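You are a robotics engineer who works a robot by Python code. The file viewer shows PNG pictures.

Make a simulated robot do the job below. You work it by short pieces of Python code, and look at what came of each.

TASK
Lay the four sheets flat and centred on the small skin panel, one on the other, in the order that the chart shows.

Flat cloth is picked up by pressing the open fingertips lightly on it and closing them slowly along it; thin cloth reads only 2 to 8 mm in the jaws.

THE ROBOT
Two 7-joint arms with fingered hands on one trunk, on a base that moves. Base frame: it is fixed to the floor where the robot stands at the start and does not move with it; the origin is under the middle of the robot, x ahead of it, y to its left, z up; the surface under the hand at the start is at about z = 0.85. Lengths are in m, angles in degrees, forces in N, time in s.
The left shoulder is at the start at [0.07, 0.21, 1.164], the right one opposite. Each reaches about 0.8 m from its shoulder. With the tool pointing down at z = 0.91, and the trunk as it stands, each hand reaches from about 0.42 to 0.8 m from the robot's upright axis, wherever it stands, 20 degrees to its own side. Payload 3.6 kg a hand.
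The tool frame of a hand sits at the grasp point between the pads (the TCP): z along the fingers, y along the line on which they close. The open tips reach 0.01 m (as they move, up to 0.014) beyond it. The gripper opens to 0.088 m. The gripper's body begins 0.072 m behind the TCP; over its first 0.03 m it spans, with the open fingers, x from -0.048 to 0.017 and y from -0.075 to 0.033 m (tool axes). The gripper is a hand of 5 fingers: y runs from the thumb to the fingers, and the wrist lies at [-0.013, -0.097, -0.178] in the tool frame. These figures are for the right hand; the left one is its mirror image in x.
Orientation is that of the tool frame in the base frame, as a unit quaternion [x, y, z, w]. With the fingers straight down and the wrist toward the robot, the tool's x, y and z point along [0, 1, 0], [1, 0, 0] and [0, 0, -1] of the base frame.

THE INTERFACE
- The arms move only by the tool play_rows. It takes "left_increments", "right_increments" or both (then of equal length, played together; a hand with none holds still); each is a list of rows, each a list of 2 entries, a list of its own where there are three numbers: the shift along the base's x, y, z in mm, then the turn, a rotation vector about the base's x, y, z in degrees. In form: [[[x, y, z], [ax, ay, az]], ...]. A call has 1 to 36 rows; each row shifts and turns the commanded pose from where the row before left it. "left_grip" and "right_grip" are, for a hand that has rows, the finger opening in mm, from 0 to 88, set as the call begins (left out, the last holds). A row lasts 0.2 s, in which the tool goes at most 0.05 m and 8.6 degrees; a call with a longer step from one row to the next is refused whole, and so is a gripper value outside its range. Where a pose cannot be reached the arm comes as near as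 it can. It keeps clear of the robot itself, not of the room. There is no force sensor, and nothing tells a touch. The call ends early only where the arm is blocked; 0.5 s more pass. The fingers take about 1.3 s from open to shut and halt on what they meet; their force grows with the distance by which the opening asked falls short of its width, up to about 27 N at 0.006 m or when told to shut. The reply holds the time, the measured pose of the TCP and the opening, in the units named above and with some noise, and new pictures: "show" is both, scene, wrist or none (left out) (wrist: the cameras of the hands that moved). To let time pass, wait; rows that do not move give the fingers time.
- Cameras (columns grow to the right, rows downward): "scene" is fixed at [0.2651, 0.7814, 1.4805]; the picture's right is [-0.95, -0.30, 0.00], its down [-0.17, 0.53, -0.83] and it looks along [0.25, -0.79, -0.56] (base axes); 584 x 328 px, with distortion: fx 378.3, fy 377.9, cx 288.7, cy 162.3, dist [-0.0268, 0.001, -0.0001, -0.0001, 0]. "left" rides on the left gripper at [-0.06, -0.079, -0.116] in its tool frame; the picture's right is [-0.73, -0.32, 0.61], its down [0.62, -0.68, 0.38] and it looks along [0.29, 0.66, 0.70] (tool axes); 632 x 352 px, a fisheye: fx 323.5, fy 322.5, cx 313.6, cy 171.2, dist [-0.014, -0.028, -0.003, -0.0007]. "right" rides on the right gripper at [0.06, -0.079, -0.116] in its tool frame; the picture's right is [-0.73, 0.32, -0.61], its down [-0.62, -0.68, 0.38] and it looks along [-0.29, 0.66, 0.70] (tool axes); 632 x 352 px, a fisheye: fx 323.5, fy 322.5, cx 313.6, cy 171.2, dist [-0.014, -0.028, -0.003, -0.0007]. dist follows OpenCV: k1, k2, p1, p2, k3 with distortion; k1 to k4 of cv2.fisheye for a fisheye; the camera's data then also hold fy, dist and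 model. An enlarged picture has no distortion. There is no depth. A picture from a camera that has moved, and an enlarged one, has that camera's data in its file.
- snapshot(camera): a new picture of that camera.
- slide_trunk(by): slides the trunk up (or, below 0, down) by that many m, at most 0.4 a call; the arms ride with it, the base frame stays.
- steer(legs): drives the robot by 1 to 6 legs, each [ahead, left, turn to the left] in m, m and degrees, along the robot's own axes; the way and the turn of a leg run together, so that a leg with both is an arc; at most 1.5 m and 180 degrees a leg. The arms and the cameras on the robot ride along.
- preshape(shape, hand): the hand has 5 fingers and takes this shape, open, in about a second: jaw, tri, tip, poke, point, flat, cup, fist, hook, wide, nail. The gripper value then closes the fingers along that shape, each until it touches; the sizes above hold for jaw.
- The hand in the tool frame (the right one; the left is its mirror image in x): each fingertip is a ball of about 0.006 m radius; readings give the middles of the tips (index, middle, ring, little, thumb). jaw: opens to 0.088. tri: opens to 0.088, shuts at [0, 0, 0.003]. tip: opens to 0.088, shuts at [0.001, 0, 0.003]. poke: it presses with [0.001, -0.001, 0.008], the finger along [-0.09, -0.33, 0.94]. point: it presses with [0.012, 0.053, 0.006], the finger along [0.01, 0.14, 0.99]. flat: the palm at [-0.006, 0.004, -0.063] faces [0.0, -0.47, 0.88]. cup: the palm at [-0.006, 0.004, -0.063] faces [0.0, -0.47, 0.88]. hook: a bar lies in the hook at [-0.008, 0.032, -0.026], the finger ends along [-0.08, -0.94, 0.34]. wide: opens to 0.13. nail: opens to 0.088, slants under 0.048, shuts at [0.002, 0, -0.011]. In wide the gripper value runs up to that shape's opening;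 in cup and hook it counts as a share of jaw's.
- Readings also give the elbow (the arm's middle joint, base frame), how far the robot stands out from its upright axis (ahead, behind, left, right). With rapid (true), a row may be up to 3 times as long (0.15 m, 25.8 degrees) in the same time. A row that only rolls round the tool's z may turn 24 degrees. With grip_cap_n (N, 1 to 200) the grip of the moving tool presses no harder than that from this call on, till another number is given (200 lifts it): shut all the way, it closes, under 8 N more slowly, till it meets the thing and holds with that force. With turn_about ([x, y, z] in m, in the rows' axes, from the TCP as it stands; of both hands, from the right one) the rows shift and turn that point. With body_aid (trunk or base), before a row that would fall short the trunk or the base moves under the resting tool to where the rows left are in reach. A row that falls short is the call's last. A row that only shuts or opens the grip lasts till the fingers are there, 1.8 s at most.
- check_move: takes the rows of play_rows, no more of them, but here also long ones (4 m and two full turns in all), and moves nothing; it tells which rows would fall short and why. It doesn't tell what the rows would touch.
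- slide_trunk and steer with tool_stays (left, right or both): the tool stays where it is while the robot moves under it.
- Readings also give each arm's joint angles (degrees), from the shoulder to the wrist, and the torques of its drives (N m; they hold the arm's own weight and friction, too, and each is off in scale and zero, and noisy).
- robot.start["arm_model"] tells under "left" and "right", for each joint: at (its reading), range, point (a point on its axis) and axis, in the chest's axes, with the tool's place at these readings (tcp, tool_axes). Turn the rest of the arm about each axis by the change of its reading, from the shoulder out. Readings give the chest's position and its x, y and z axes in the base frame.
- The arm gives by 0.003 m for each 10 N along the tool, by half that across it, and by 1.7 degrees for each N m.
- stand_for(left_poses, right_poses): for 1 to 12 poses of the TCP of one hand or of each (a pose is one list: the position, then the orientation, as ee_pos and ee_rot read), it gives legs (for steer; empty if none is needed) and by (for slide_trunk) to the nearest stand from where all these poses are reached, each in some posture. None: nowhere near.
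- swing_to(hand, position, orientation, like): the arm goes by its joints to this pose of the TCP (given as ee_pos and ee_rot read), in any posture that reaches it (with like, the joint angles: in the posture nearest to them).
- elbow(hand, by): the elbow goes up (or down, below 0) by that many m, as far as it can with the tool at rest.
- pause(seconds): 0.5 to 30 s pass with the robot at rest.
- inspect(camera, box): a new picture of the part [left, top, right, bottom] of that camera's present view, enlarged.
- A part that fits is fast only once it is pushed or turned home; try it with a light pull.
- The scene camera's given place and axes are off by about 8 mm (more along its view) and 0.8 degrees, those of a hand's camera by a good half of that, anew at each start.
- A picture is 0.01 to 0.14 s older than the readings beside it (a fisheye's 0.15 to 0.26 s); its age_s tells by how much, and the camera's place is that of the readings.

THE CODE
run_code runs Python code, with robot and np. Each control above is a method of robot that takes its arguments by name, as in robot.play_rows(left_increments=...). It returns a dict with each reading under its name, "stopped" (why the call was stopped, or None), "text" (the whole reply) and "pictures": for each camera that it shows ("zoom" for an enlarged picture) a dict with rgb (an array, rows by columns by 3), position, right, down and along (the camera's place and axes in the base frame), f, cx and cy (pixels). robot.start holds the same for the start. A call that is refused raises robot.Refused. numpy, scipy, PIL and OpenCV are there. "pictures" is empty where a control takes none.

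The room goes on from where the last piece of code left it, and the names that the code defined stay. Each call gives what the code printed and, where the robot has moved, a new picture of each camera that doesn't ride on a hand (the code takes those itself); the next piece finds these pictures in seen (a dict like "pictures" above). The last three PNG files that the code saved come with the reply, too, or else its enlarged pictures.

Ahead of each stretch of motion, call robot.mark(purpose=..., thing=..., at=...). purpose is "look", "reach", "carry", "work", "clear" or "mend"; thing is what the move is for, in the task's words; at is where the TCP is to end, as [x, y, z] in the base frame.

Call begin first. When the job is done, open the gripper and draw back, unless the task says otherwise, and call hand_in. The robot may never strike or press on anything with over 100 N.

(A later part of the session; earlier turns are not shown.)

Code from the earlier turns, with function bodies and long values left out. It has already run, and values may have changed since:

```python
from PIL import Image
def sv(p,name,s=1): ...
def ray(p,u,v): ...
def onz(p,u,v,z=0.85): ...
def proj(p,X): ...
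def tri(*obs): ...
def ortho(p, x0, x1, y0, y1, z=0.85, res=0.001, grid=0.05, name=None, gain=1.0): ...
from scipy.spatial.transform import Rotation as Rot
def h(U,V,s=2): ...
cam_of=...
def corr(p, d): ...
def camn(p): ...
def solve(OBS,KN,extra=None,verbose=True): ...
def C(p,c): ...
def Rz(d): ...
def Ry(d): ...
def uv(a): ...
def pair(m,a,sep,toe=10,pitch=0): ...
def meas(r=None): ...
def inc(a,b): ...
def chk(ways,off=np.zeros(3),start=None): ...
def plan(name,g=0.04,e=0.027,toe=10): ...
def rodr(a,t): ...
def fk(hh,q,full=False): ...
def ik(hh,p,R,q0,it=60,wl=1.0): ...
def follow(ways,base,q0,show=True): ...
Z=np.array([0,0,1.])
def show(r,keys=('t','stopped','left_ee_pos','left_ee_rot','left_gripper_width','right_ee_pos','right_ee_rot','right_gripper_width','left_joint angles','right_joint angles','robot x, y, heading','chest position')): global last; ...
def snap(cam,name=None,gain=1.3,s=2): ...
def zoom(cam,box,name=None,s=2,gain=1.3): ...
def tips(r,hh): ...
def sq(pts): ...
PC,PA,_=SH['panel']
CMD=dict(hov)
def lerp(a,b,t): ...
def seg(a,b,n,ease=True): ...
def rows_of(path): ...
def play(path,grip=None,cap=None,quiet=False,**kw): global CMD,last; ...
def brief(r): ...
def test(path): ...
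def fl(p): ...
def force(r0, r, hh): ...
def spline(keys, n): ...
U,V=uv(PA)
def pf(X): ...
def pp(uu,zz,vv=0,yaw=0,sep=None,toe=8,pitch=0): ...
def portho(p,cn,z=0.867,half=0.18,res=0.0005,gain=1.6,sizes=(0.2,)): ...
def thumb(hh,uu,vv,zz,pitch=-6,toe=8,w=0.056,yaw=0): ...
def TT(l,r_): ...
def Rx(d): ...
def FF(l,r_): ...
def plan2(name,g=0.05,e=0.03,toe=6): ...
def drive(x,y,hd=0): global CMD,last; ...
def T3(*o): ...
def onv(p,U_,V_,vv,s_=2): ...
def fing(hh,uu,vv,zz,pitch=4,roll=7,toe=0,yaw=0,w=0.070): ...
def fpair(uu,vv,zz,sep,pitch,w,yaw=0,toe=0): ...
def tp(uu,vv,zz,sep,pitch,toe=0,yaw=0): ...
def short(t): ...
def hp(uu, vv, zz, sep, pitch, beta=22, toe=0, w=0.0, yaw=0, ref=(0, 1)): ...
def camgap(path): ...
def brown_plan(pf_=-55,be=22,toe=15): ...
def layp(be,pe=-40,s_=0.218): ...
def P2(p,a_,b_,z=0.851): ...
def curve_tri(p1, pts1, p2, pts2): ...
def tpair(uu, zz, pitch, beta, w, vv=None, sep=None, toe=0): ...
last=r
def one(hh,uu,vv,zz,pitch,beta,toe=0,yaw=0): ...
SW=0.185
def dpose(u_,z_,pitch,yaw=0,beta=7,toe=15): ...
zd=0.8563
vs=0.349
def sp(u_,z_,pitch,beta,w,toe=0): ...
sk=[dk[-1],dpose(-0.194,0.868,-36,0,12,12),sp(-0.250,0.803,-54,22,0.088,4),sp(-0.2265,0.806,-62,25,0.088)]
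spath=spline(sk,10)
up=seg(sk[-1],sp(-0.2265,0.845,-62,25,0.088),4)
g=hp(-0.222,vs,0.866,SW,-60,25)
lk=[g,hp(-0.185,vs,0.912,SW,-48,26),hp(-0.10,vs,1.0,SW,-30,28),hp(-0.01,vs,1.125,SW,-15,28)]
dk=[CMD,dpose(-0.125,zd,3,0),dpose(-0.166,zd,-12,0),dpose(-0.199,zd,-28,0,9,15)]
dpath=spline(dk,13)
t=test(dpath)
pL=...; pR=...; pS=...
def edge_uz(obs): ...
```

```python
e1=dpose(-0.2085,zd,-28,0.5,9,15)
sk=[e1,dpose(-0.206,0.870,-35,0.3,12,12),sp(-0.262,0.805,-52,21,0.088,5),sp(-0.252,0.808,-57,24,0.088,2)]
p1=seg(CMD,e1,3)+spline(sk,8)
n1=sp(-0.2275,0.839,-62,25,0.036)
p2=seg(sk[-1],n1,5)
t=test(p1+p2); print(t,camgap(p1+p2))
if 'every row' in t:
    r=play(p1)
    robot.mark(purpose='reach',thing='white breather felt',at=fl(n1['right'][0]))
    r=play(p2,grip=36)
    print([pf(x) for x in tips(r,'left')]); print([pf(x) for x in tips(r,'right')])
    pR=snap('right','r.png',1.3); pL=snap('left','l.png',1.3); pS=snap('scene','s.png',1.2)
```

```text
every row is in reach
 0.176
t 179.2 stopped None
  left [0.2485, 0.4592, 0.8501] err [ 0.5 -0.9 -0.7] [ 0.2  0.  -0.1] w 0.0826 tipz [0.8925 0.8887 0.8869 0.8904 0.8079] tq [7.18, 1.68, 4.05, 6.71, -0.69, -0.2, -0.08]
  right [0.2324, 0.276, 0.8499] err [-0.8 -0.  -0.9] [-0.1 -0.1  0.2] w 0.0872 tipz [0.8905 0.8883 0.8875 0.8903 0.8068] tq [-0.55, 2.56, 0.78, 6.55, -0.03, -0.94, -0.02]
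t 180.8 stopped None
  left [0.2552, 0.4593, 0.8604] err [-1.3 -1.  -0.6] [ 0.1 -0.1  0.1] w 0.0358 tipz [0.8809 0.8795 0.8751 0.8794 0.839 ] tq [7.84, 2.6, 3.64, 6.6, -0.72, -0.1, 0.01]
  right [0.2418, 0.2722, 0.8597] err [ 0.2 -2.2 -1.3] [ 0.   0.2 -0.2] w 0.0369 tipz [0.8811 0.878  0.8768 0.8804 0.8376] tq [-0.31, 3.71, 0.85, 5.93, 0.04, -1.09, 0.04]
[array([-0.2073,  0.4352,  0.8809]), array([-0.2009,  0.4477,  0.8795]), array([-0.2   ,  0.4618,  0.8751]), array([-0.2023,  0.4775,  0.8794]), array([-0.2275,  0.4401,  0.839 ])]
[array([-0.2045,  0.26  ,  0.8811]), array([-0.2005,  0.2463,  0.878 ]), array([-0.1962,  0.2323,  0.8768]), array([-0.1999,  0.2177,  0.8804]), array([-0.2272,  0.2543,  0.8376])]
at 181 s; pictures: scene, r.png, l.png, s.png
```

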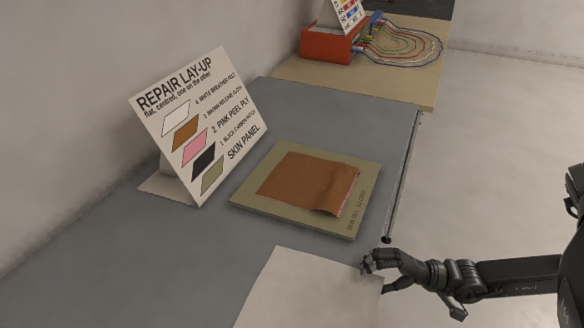

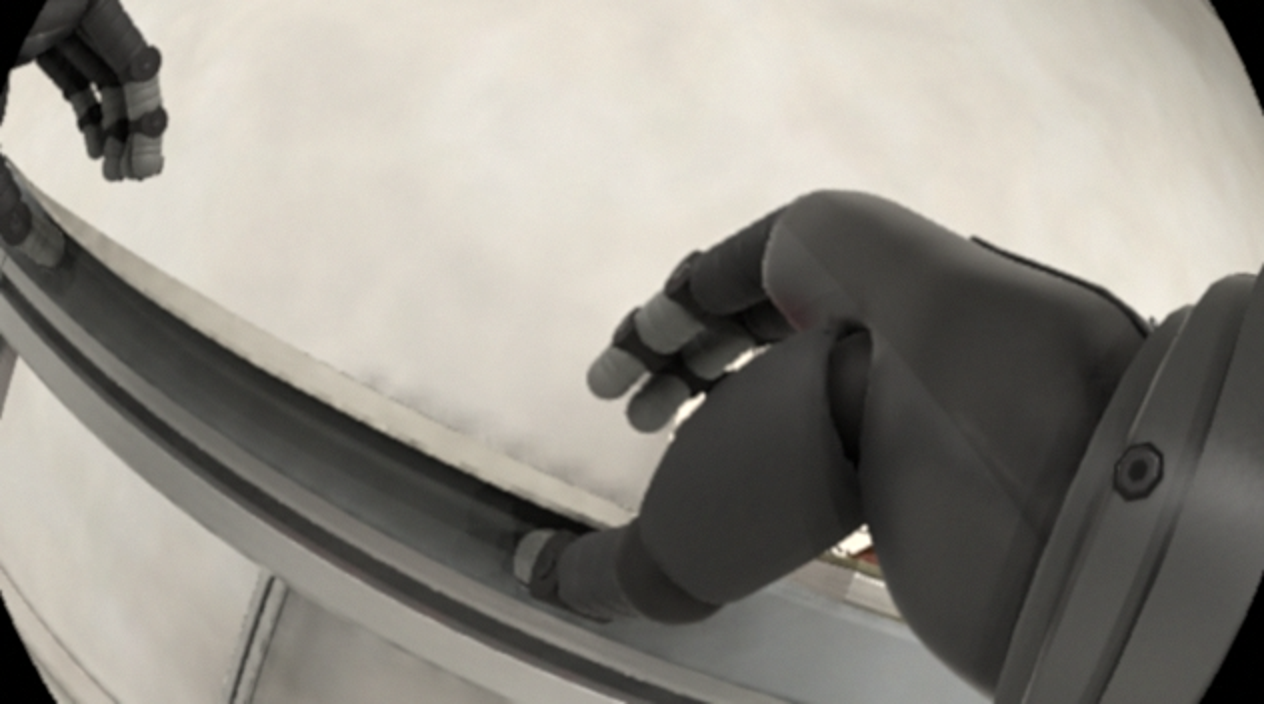

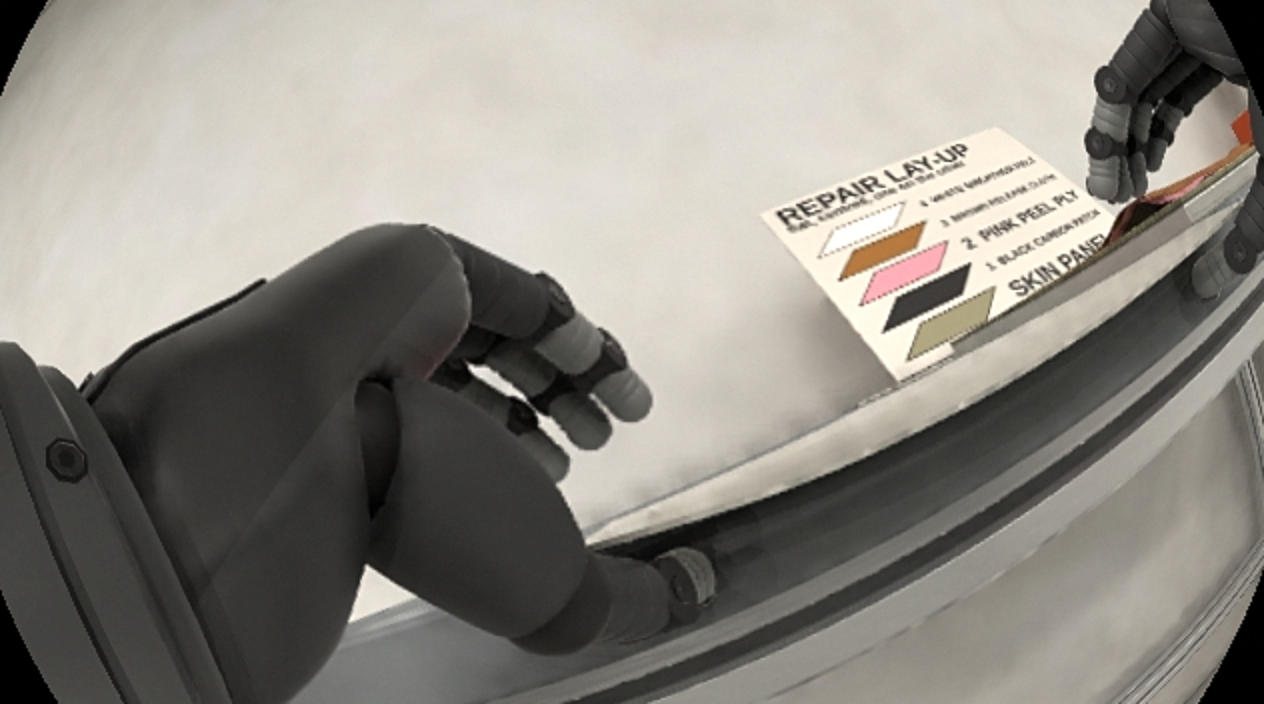

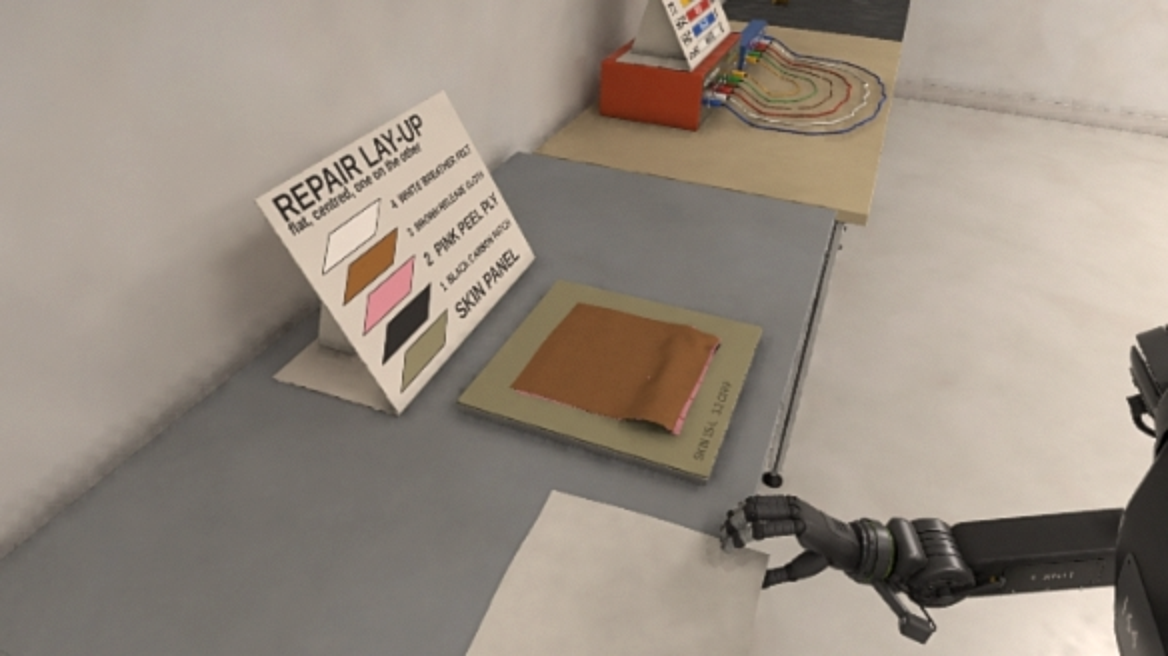

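```python
zP=zoom('left',[530,70,632,140],'zp.png',2,1.8)
print('fr',P2(pS,552,490,0.853),'nr',P2(pS,770,555,0.852))
g=hp(-0.2225,vs,0.869,SW,-62,25)
p3=seg(CMD,g,3)+[g]*2
t=test(p3); print(t)
r=play(p3,grip=0,cap=10)
print([pf(x) for x in tips(r,'left')]); print([pf(x) for x in tips(r,'right')]); print(r['left_fingertips'],r['right_fingertips'])
pR=snap('right','r.png',1.3); pL=snap('left','l.png',1.3)
```

```text
fr [-0.0031  0.2346  0.853 ] nr [-0.244   0.2263  0.852 ]
every row is in reach

t 182.4 stopped None
  left [0.2507, 0.4606, 0.8703] err [ 0.6 -0.3  0.4] [ 0.1 -0.1  0.1] w 0.0004 tipz [0.8726 0.8712 0.8652 0.8715 0.8596] tq [7.26, 1.6, 3.7, 6.56, -0.7, -0.14, 0.0]
  right [0.2343, 0.2749, 0.8689] err [-0.9  0.1 -1. ] [ 0.   0.2 -0.2] w 0.0002 tipz [0.8709 0.8659 0.8665 0.87   0.8572] tq [-0.75, 3.02, 0.91, 6.23, 0.04, -1.02, 0.02]
[array([-0.2202,  0.4362,  0.8726]), array([-0.2164,  0.4496,  0.8712]), array([-0.2161,  0.4626,  0.8652]), array([-0.2163,  0.4791,  0.8715]), array([-0.2256,  0.4405,  0.8596])]
[array([-0.2241,  0.2614,  0.8709]), array([-0.2166,  0.2495,  0.8659]), array([-0.2148,  0.2347,  0.8665]), array([-0.217 ,  0.2184,  0.87  ]), array([-0.2272,  0.2571,  0.8572])]
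[[-0.0046, 0.0036, 0.0041], [0.0093, 0.0041, 0.0021], [0.0224, -0.0011, -0.0006], [0.036, 0.0044, -0.0103], [-0.0001, -0.0104, 0.0035]] [[0.0053, 0.0022, 0.0023], [-0.0093, 0.0013, 0.0054], [-0.0233, 0.0027, 0.0004], [-0.0365, 0.0048, -0.0097], [-0.0002, -0.0114, 0.0038]]
at 183 s; pictures: scene, zp.png, r.png, l.png
```

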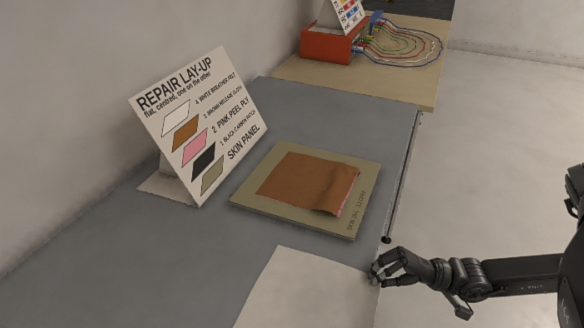

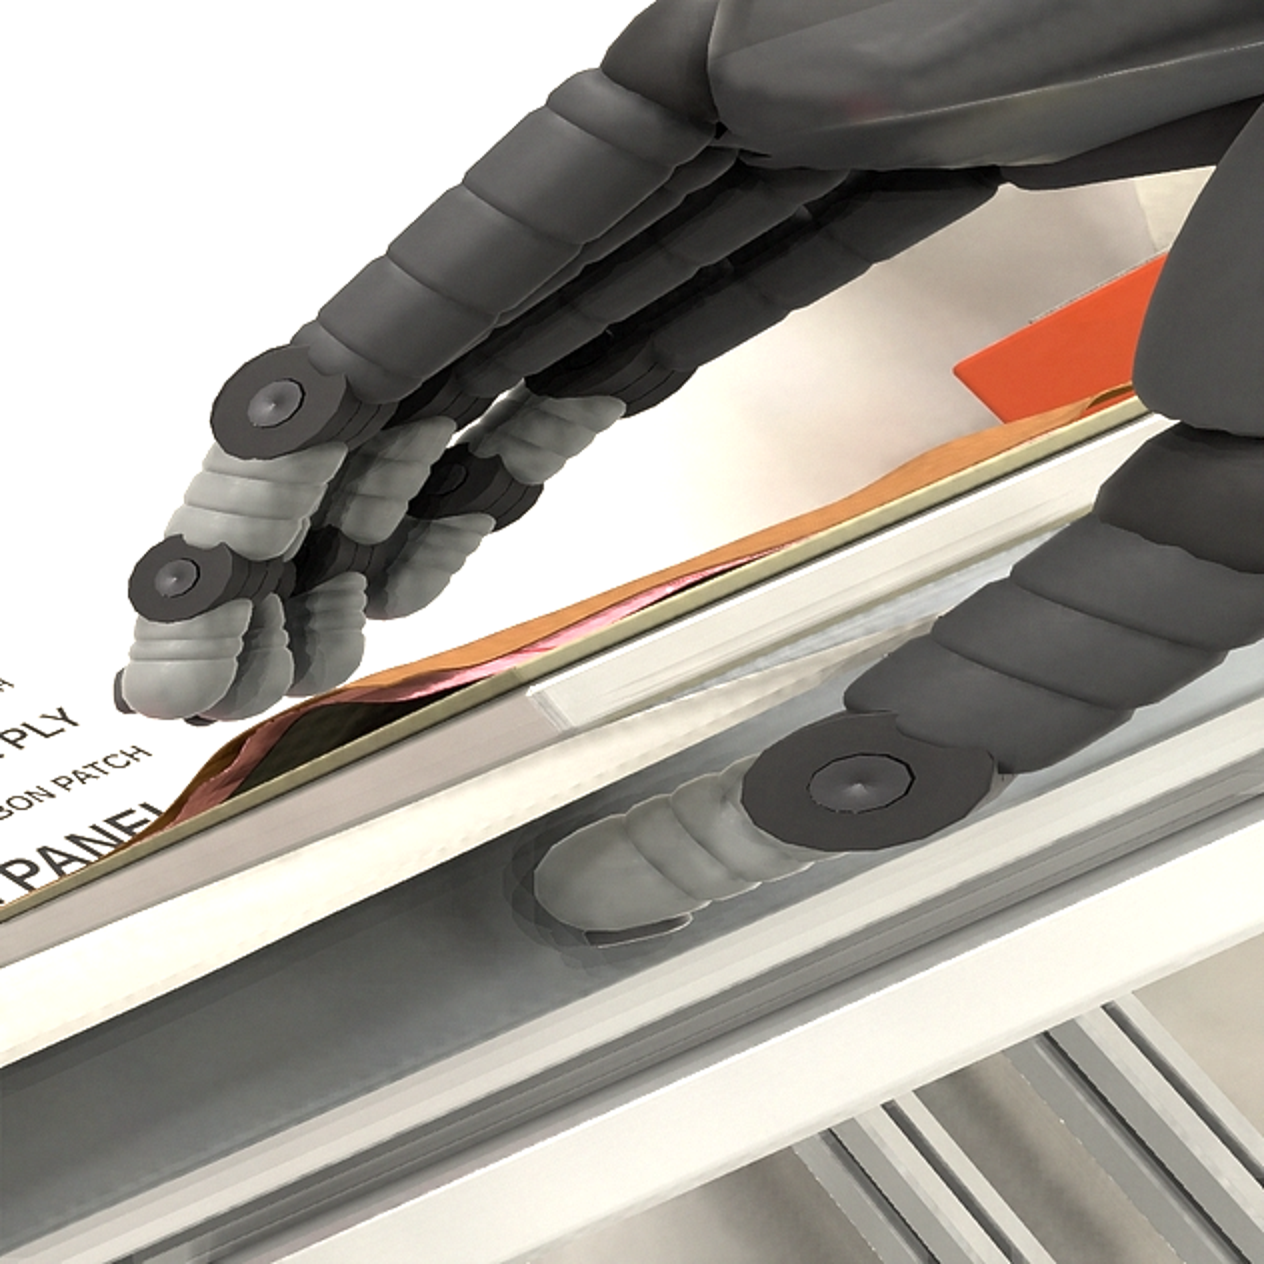

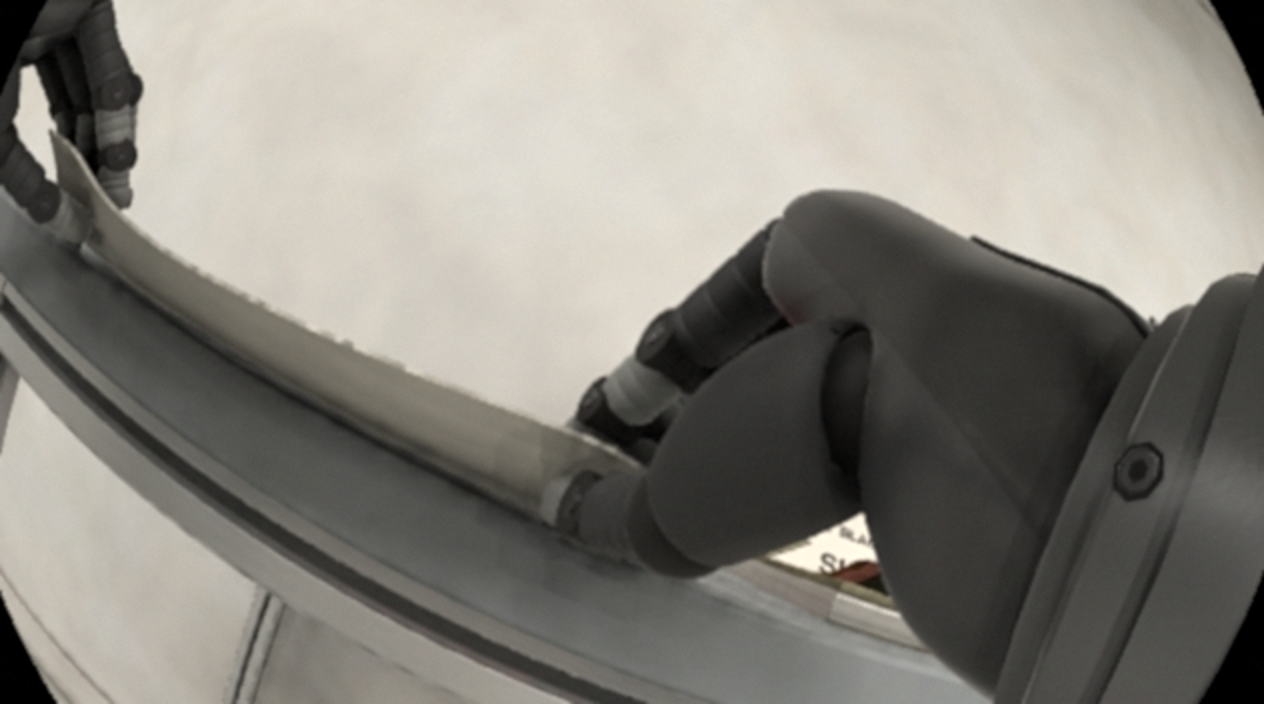

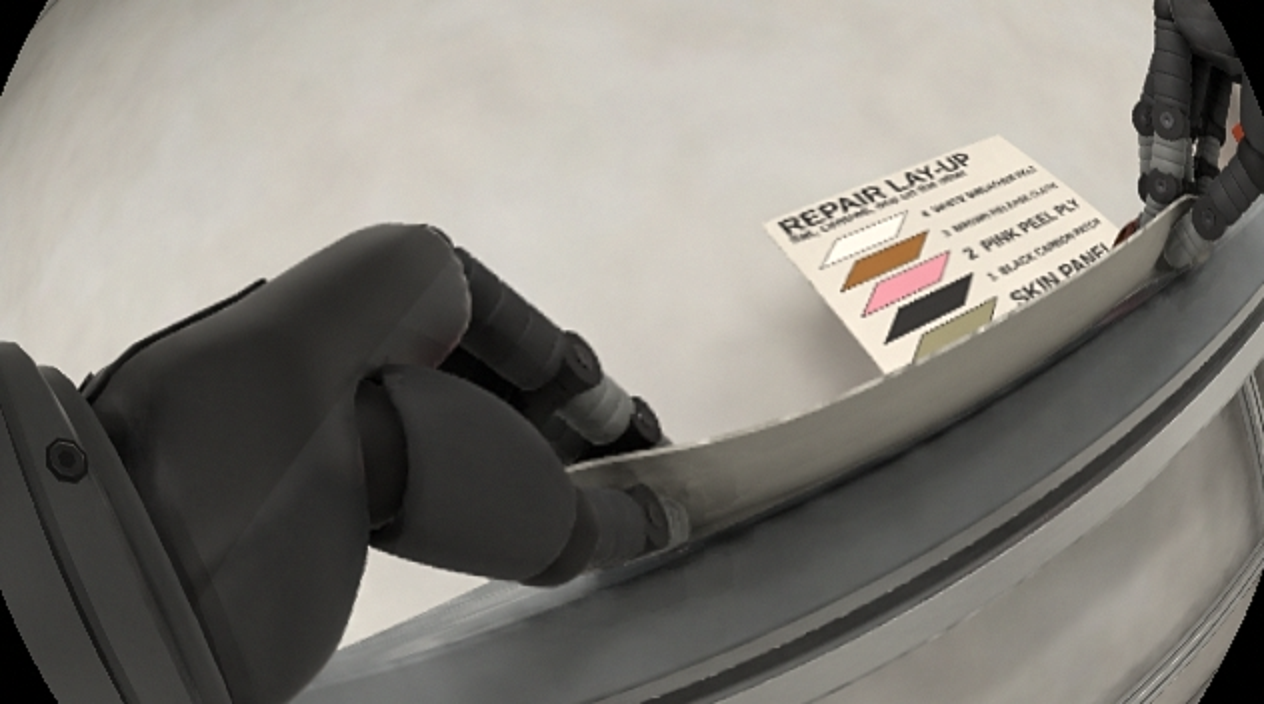

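```python
lk=[CMD,hp(-0.188,vs,0.915,SW,-50,25),hp(-0.105,vs,1.0,SW,-32,25),hp(-0.02,vs,1.09,SW,-18,25),hp(0.04,vs,1.13,SW,-12,25)]
path=spline(lk,17)
t=test(path); print(t,camgap(path))
if 'every row' in t:
    robot.mark(purpose='carry',thing='white breather felt',at=fl(lk[-1]['right'][0]))
    r=play(path)
    print(r['left_fingertips'],r['right_fingertips'])
    pR=snap('right','r.png',1.2); pL=snap('left','l.png',1.2); pS=snap('scene','s.png',1.2)
```

```text
every row is in reach
 0.176
t 186.9 stopped None
  left [0.5128, 0.4393, 1.133] err [-0.2 -0.5  1.2] [-0.   0.2  0. ] w 0.0 tipz [1.1329 1.1246 1.1234 1.1274 1.128 ] tq [20.65, -0.07, 7.98, 1.84, -0.46, 0.35, -0.03]
  right [0.498, 0.2524, 1.1302] err [-0.  -1.3 -1.6] [ 0.   0.3 -0. ] w 0.0002 tipz [1.1308 1.123  1.1203 1.1235 1.126 ] tq [8.57, 3.35, 4.32, 1.72, -0.45, -0.9, 0.03]
[[-0.0036, 0.0024, 0.0023], [0.011, 0.0001, 0.0044], [0.0225, -0.0025, -0.0003], [0.0354, 0.0015, -0.0099], [0.0019, -0.0071, 0.0031]] [[0.0064, 0.0023, 0.0028], [-0.0092, -0.002, 0.0034], [-0.0226, -0.002, 0.0001], [-0.0367, -0.0007, -0.0097], [0.0007, -0.0079, 0.0033]]
at 188 s; pictures: scene, r.png, l.png, s.png
```

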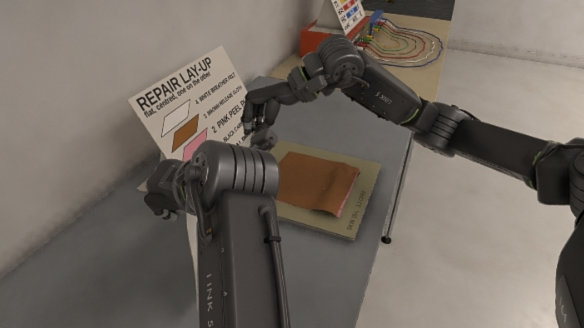

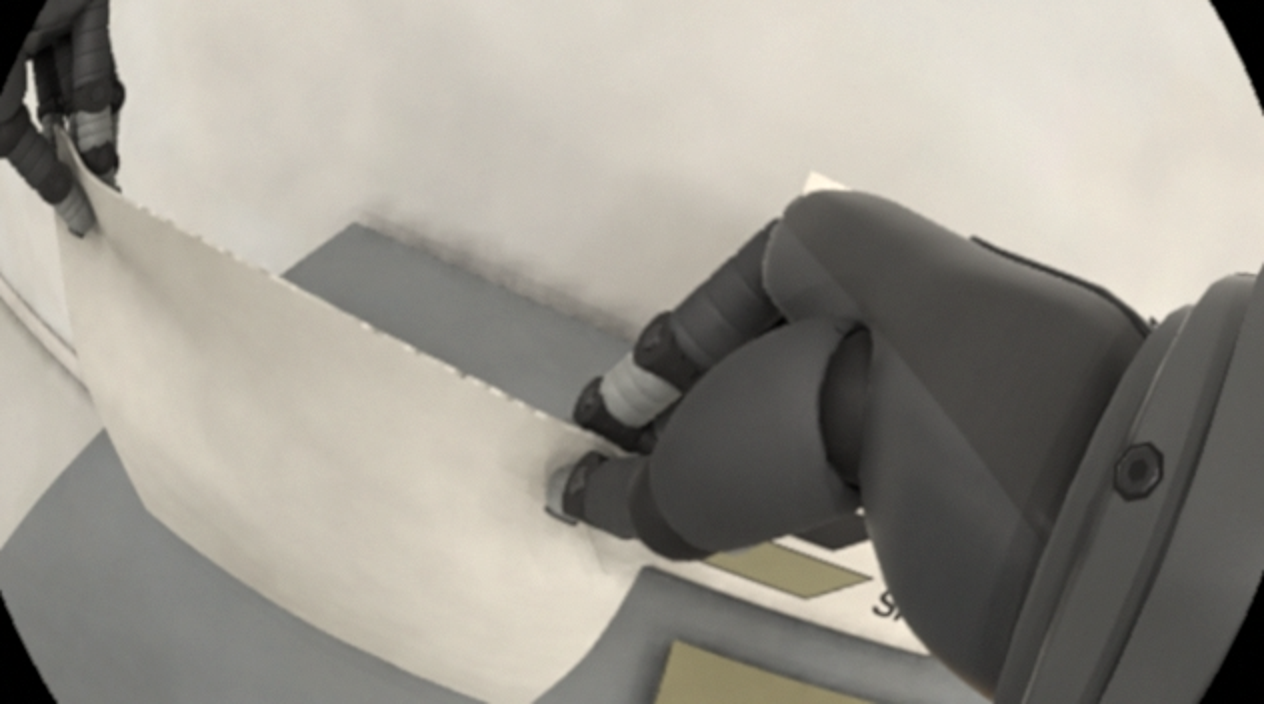

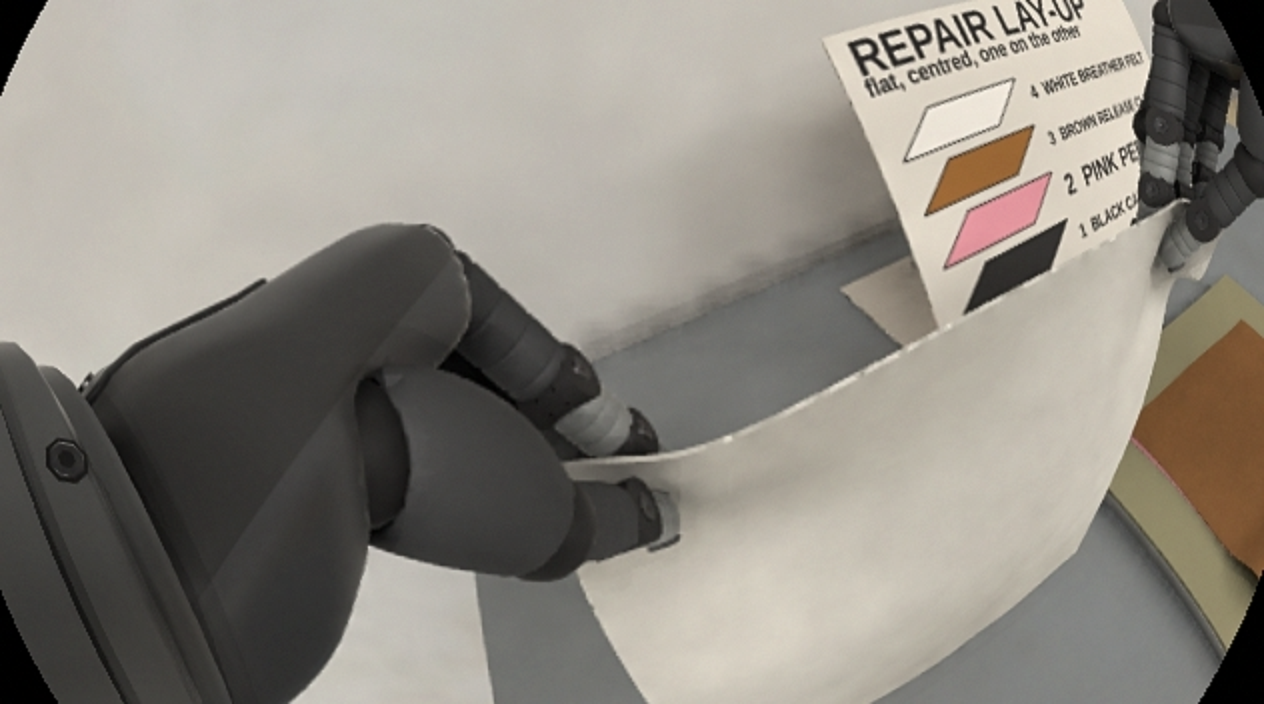

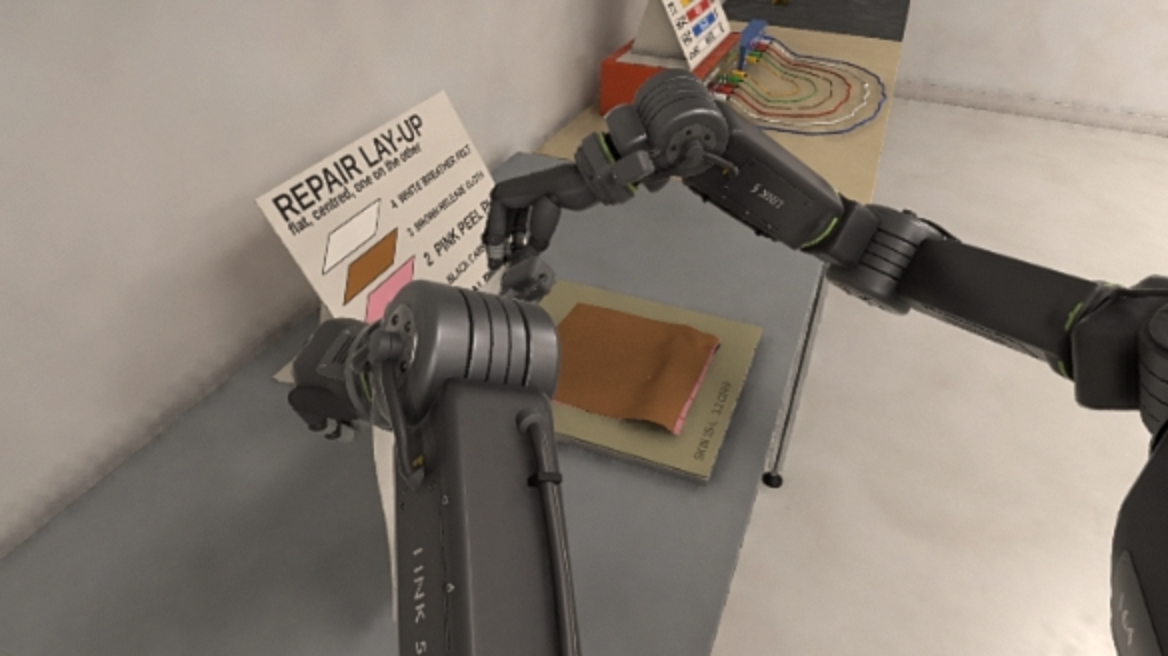

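```python
print(onv(pR,148,509,0.467),onv(pL,1077,552,0.228))
x0,y0,h0=last['robot x, y, heading']
ways=[hp(0.135,0,1.095,SW,-12,25),hp(0.065,0,1.06,SW,-20,25),hp(0.02,0,1.01,SW,-30,25),hp(-0.03,0,0.96,SW,-42,25),hp(-0.088,0,0.905,SW,-55,25),hp(-0.17,0,0.92,SW,-50,25),hp(-0.07,0,0.90,SW,0,7,10,0.06),hp(-0.07,0,0.876,SW,4,7,10,0.06)]
for bx,by in [(-0.12,0.13),(-0.12,0.15),(-0.10,0.15),(-0.10,0.13)]:
    off=np.array([bx-x0,by-y0,0]); print(bx,by,short(chk(ways,off)['text']),pf((CMD['left'][0]+CMD['right'][0])/2+off))
```

```text
[0.0394 0.467  0.9299] [0.0467 0.228  0.8924]
-0.12 0.13 every row is in reach [0.0666 0.0096 1.1318]
-0.12 0.15 every row is in reach [0.065  0.0295 1.1318]
-0.1 0.15 left row 7, 8  short by 0.021 m | right row 7  joint 4 at [0.085  0.0311 1.1318]
-0.1 0.13 right row 7, 8  joint 4 at [0.0866 0.0112 1.1318]
at 188 s; pictures: scene
```

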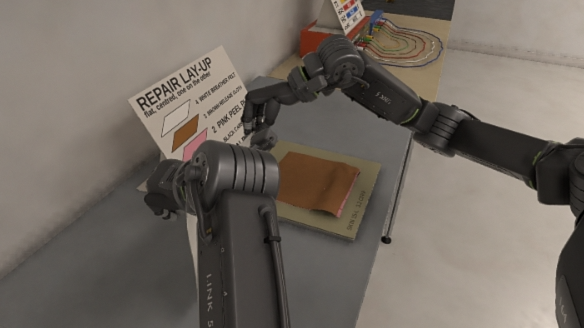

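```python
robot.mark(purpose='carry',thing='white breather felt',at=fl(hp(0.06,0.015,1.13,SW,-12,25)['right'][0]))
r=drive(-0.125,0.138)
print(pf(CMD['left'][0]),pf(CMD['right'][0]))
zR=zoom('right',[40,230,330,352],'zr.png',2,1.2); zL=zoom('left',[340,220,600,352],'zl.png',2,1.2); zS=zoom('scene',[235,110,375,225],'zs.png',2,1.3)
```

```text
190.9 None [-0.131, 0.1318, -1.0] [0.5068, 0.0962, 1.1323] [0.49, -0.0904, 1.1304]
[0.0609 0.0993 1.1323] [ 0.0591 -0.088   1.1304]
at 191 s; pictures: scene, zr.png, zl.png, zs.png
```

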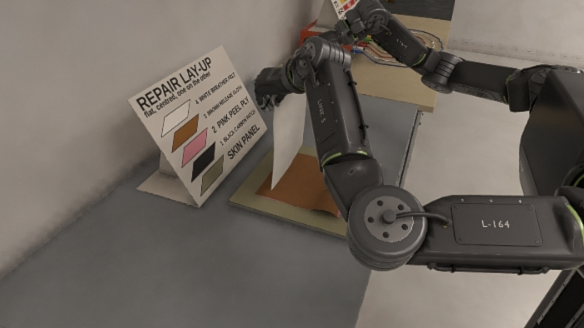

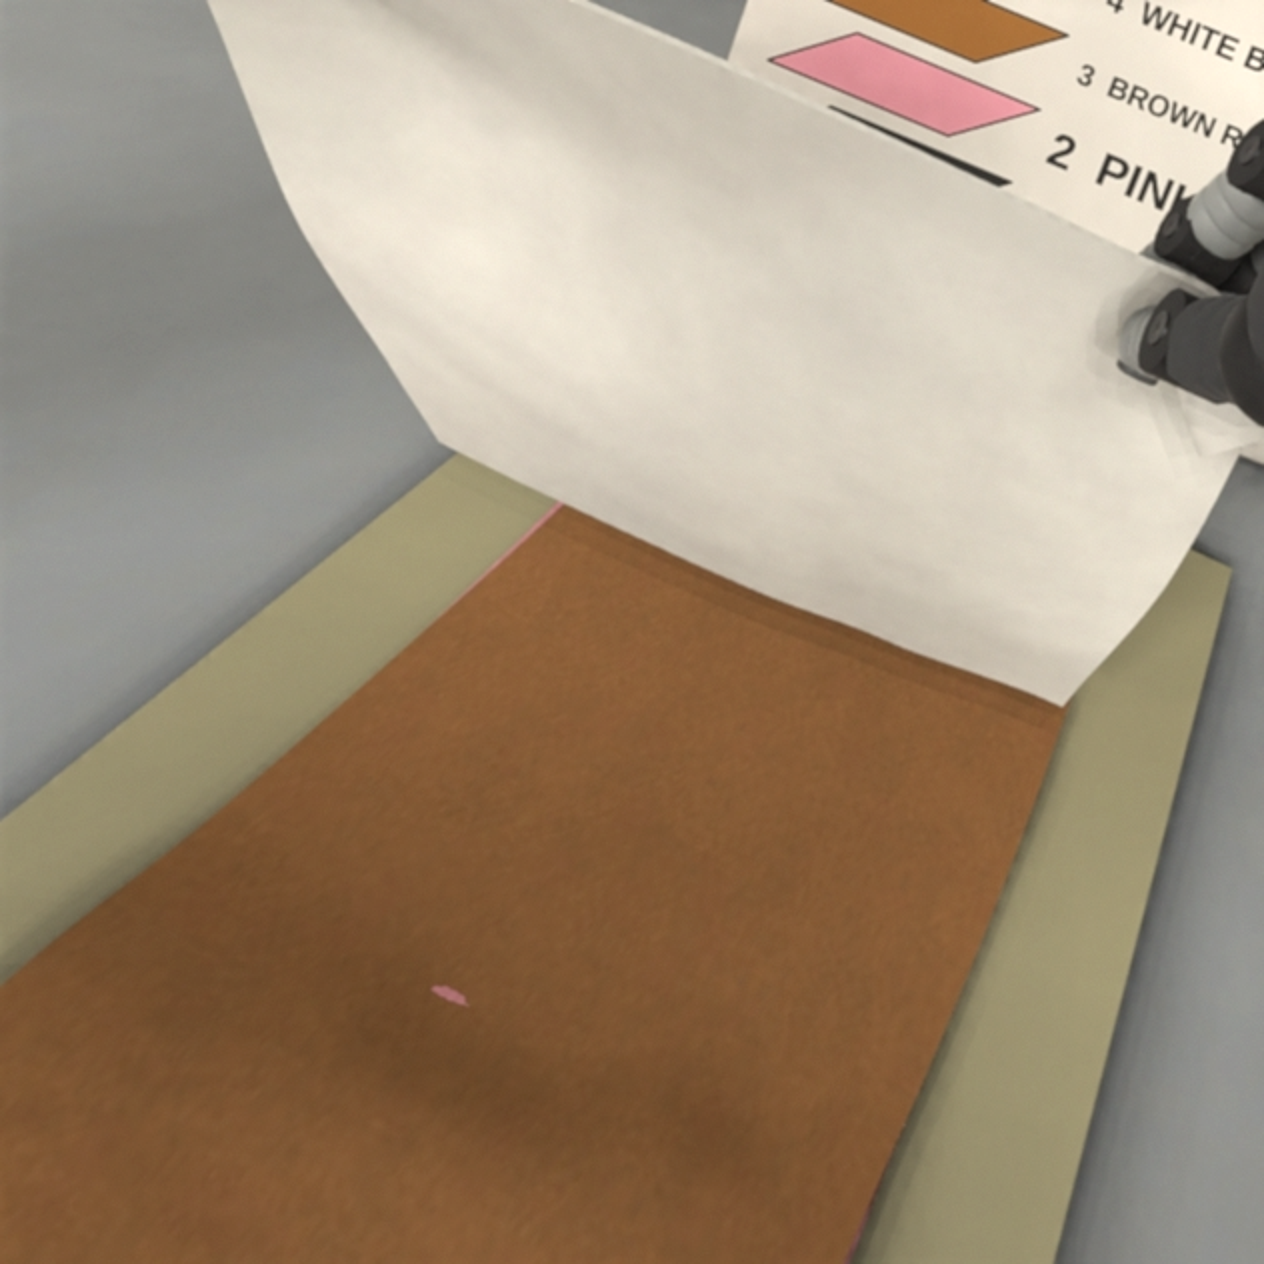

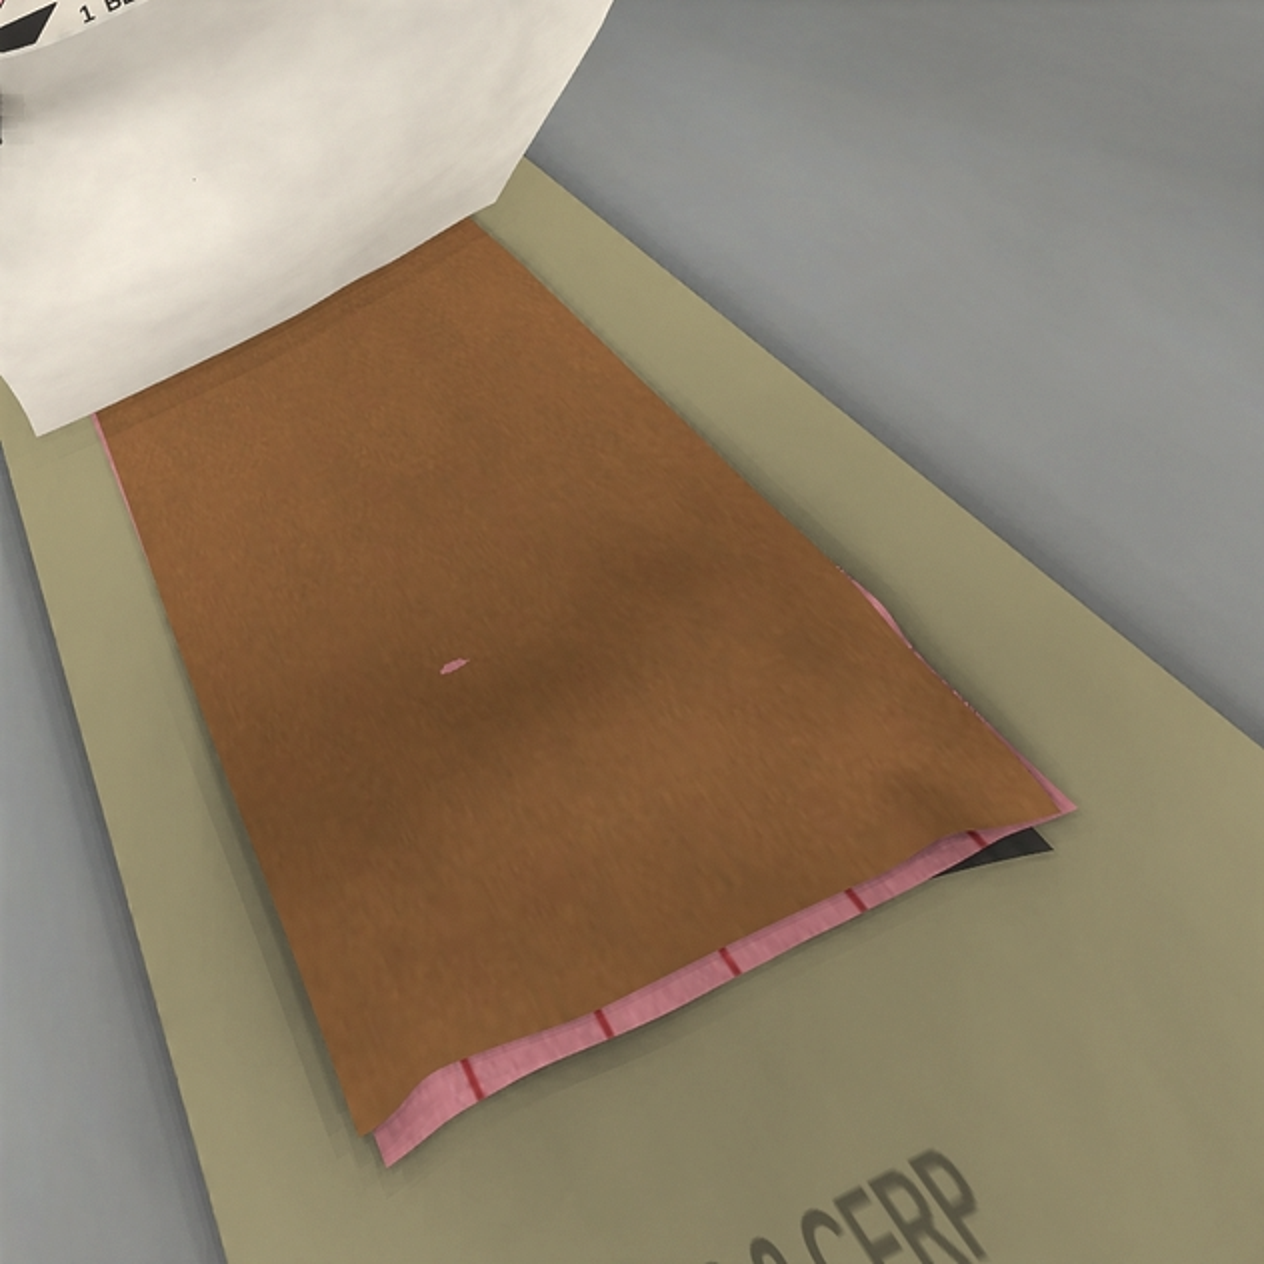

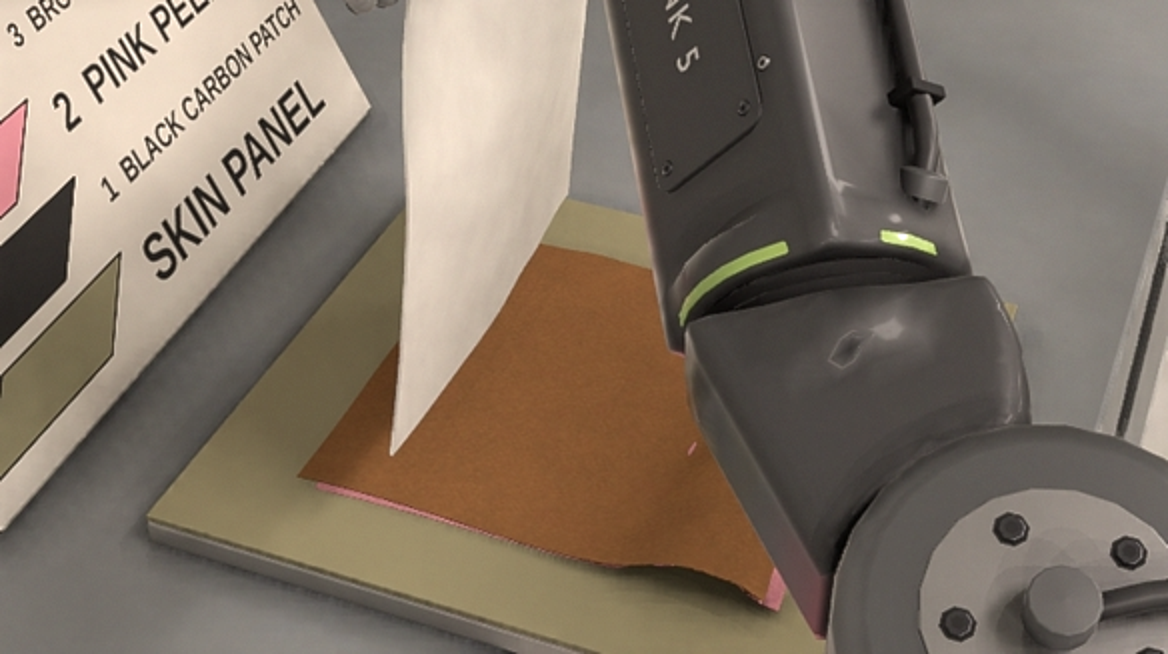

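```python
print('ll',T3((zL,37,436),(zR,439,441),(zS,393,456)),T3((zL,37,436),(zR,439,441)))
print('lr',T3((zL,495,202),(zR,1063,707),(zS,568,195)),T3((zL,495,202),(zR,1063,707)))
print('brown nl',P2(zL,360,1135,0.872),'nr',P2(zL,1060,811,0.872),'pink nl',P2(zL,387,1166,0.868),'nr',P2(zL,1078,809,0.87),'black nr',P2(zL,1053,849,0.866))
print('poke',T3((zL,455,665),(zR,450,995),(zS,692,448)))
Image.fromarray(portho(zL,'L',0.869,gain=1.3,sizes=(0.218,0.24))).save('o.png')
```

```text
ll (array([0.054 , 0.1348, 0.9161]), [0.0014, 0.0016, 0.0012]) (array([0.0558, 0.1367, 0.9119]), [0.0008, 0.0008])
lr (array([ 0.0657, -0.1061,  0.9031]), [0.0016, 0.0009, 0.001]) (array([ 0.0673, -0.1072,  0.8983]), [0.0003, 0.0003])
brown nl [-0.1052  0.1155  0.872 ] nr [-0.1089 -0.0985  0.872 ] pink nl [-0.1108  0.1119  0.868 ] nr [-0.1101 -0.1038  0.87  ] black nr [-0.1139 -0.0919  0.866 ]
poke (array([-0.046 ,  0.0233,  0.8704]), [0.0012, 0.0014, 0.0007])
at 191 s; pictures: o.png
```

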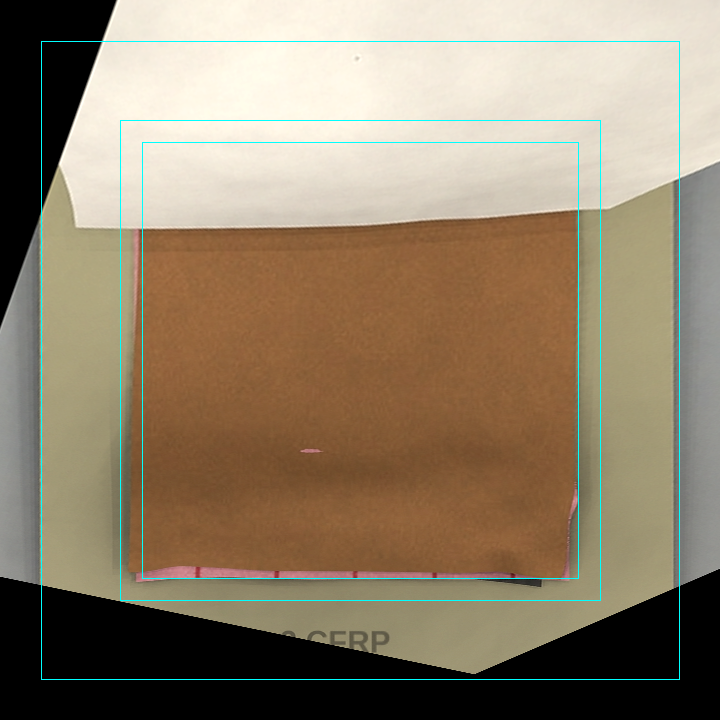

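```python
def wp(u_,z_,pitch,v0=0.003,sk=-3.1,beta=25):
    w=hp(u_,v0,z_,SW,pitch,beta); n=(Rz(PA)*Ry(pitch)).apply([1,0,0]); Rr=Rot.from_rotvec(np.radians(sk)*n); m=PC+U*u_+V*v0+Z*z_
    return {hh:(m+Rr.apply(w[hh][0]-m),Rr*w[hh][1]) for hh in w}
ks=[CMD,wp(0.118,1.118,-12),wp(0.136,1.094,-12),wp(0.118,1.081,-15),wp(0.072,1.068,-22)]
path=spline(ks,17)
t=test(path); print(t,camgap(path)); print([pf(ks[2][hh][0]) for hh in ('left','right')])
if 'every row' in t:
    robot.mark(purpose='carry',thing='white breather felt',at=fl(ks[-1]['right'][0]))
    r=play(path)
    zR=zoom('right',[40,230,330,352],'zr.png',2,1.2); zL=zoom('left',[340,220,600,352],'zl.png',2,1.2); zS=zoom('scene',[225,120,335,215],'zs.png',2,1.3)
```

```text
every row is in reach
 0.176
[array([0.1367, 0.0963, 1.0908]), array([ 0.1346, -0.0901,  1.1007])]
t 195.3 stopped None
  left [0.5204, 0.0947, 1.0637] err [ 1.6  2.5 -1.3] [ 0.  -0.1 -0.1] w 0.0 tipz [1.0643 1.0553 1.0532 1.0569 1.0577] tq [19.27, 0.81, 8.09, 2.6, -0.29, 0.39, -0.05]
  right [0.5, -0.0905, 1.075] err [-0.1  2.8  0.6] [ 0.1  0.1 -0.4] w 0.0002 tipz [1.0757 1.068  1.0663 1.0703 1.0695] tq [8.02, 4.23, 4.52, 1.83, -0.32, -0.83, -0.01]
at 195 s; pictures: scene, zr.png, zl.png, zs.png
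```

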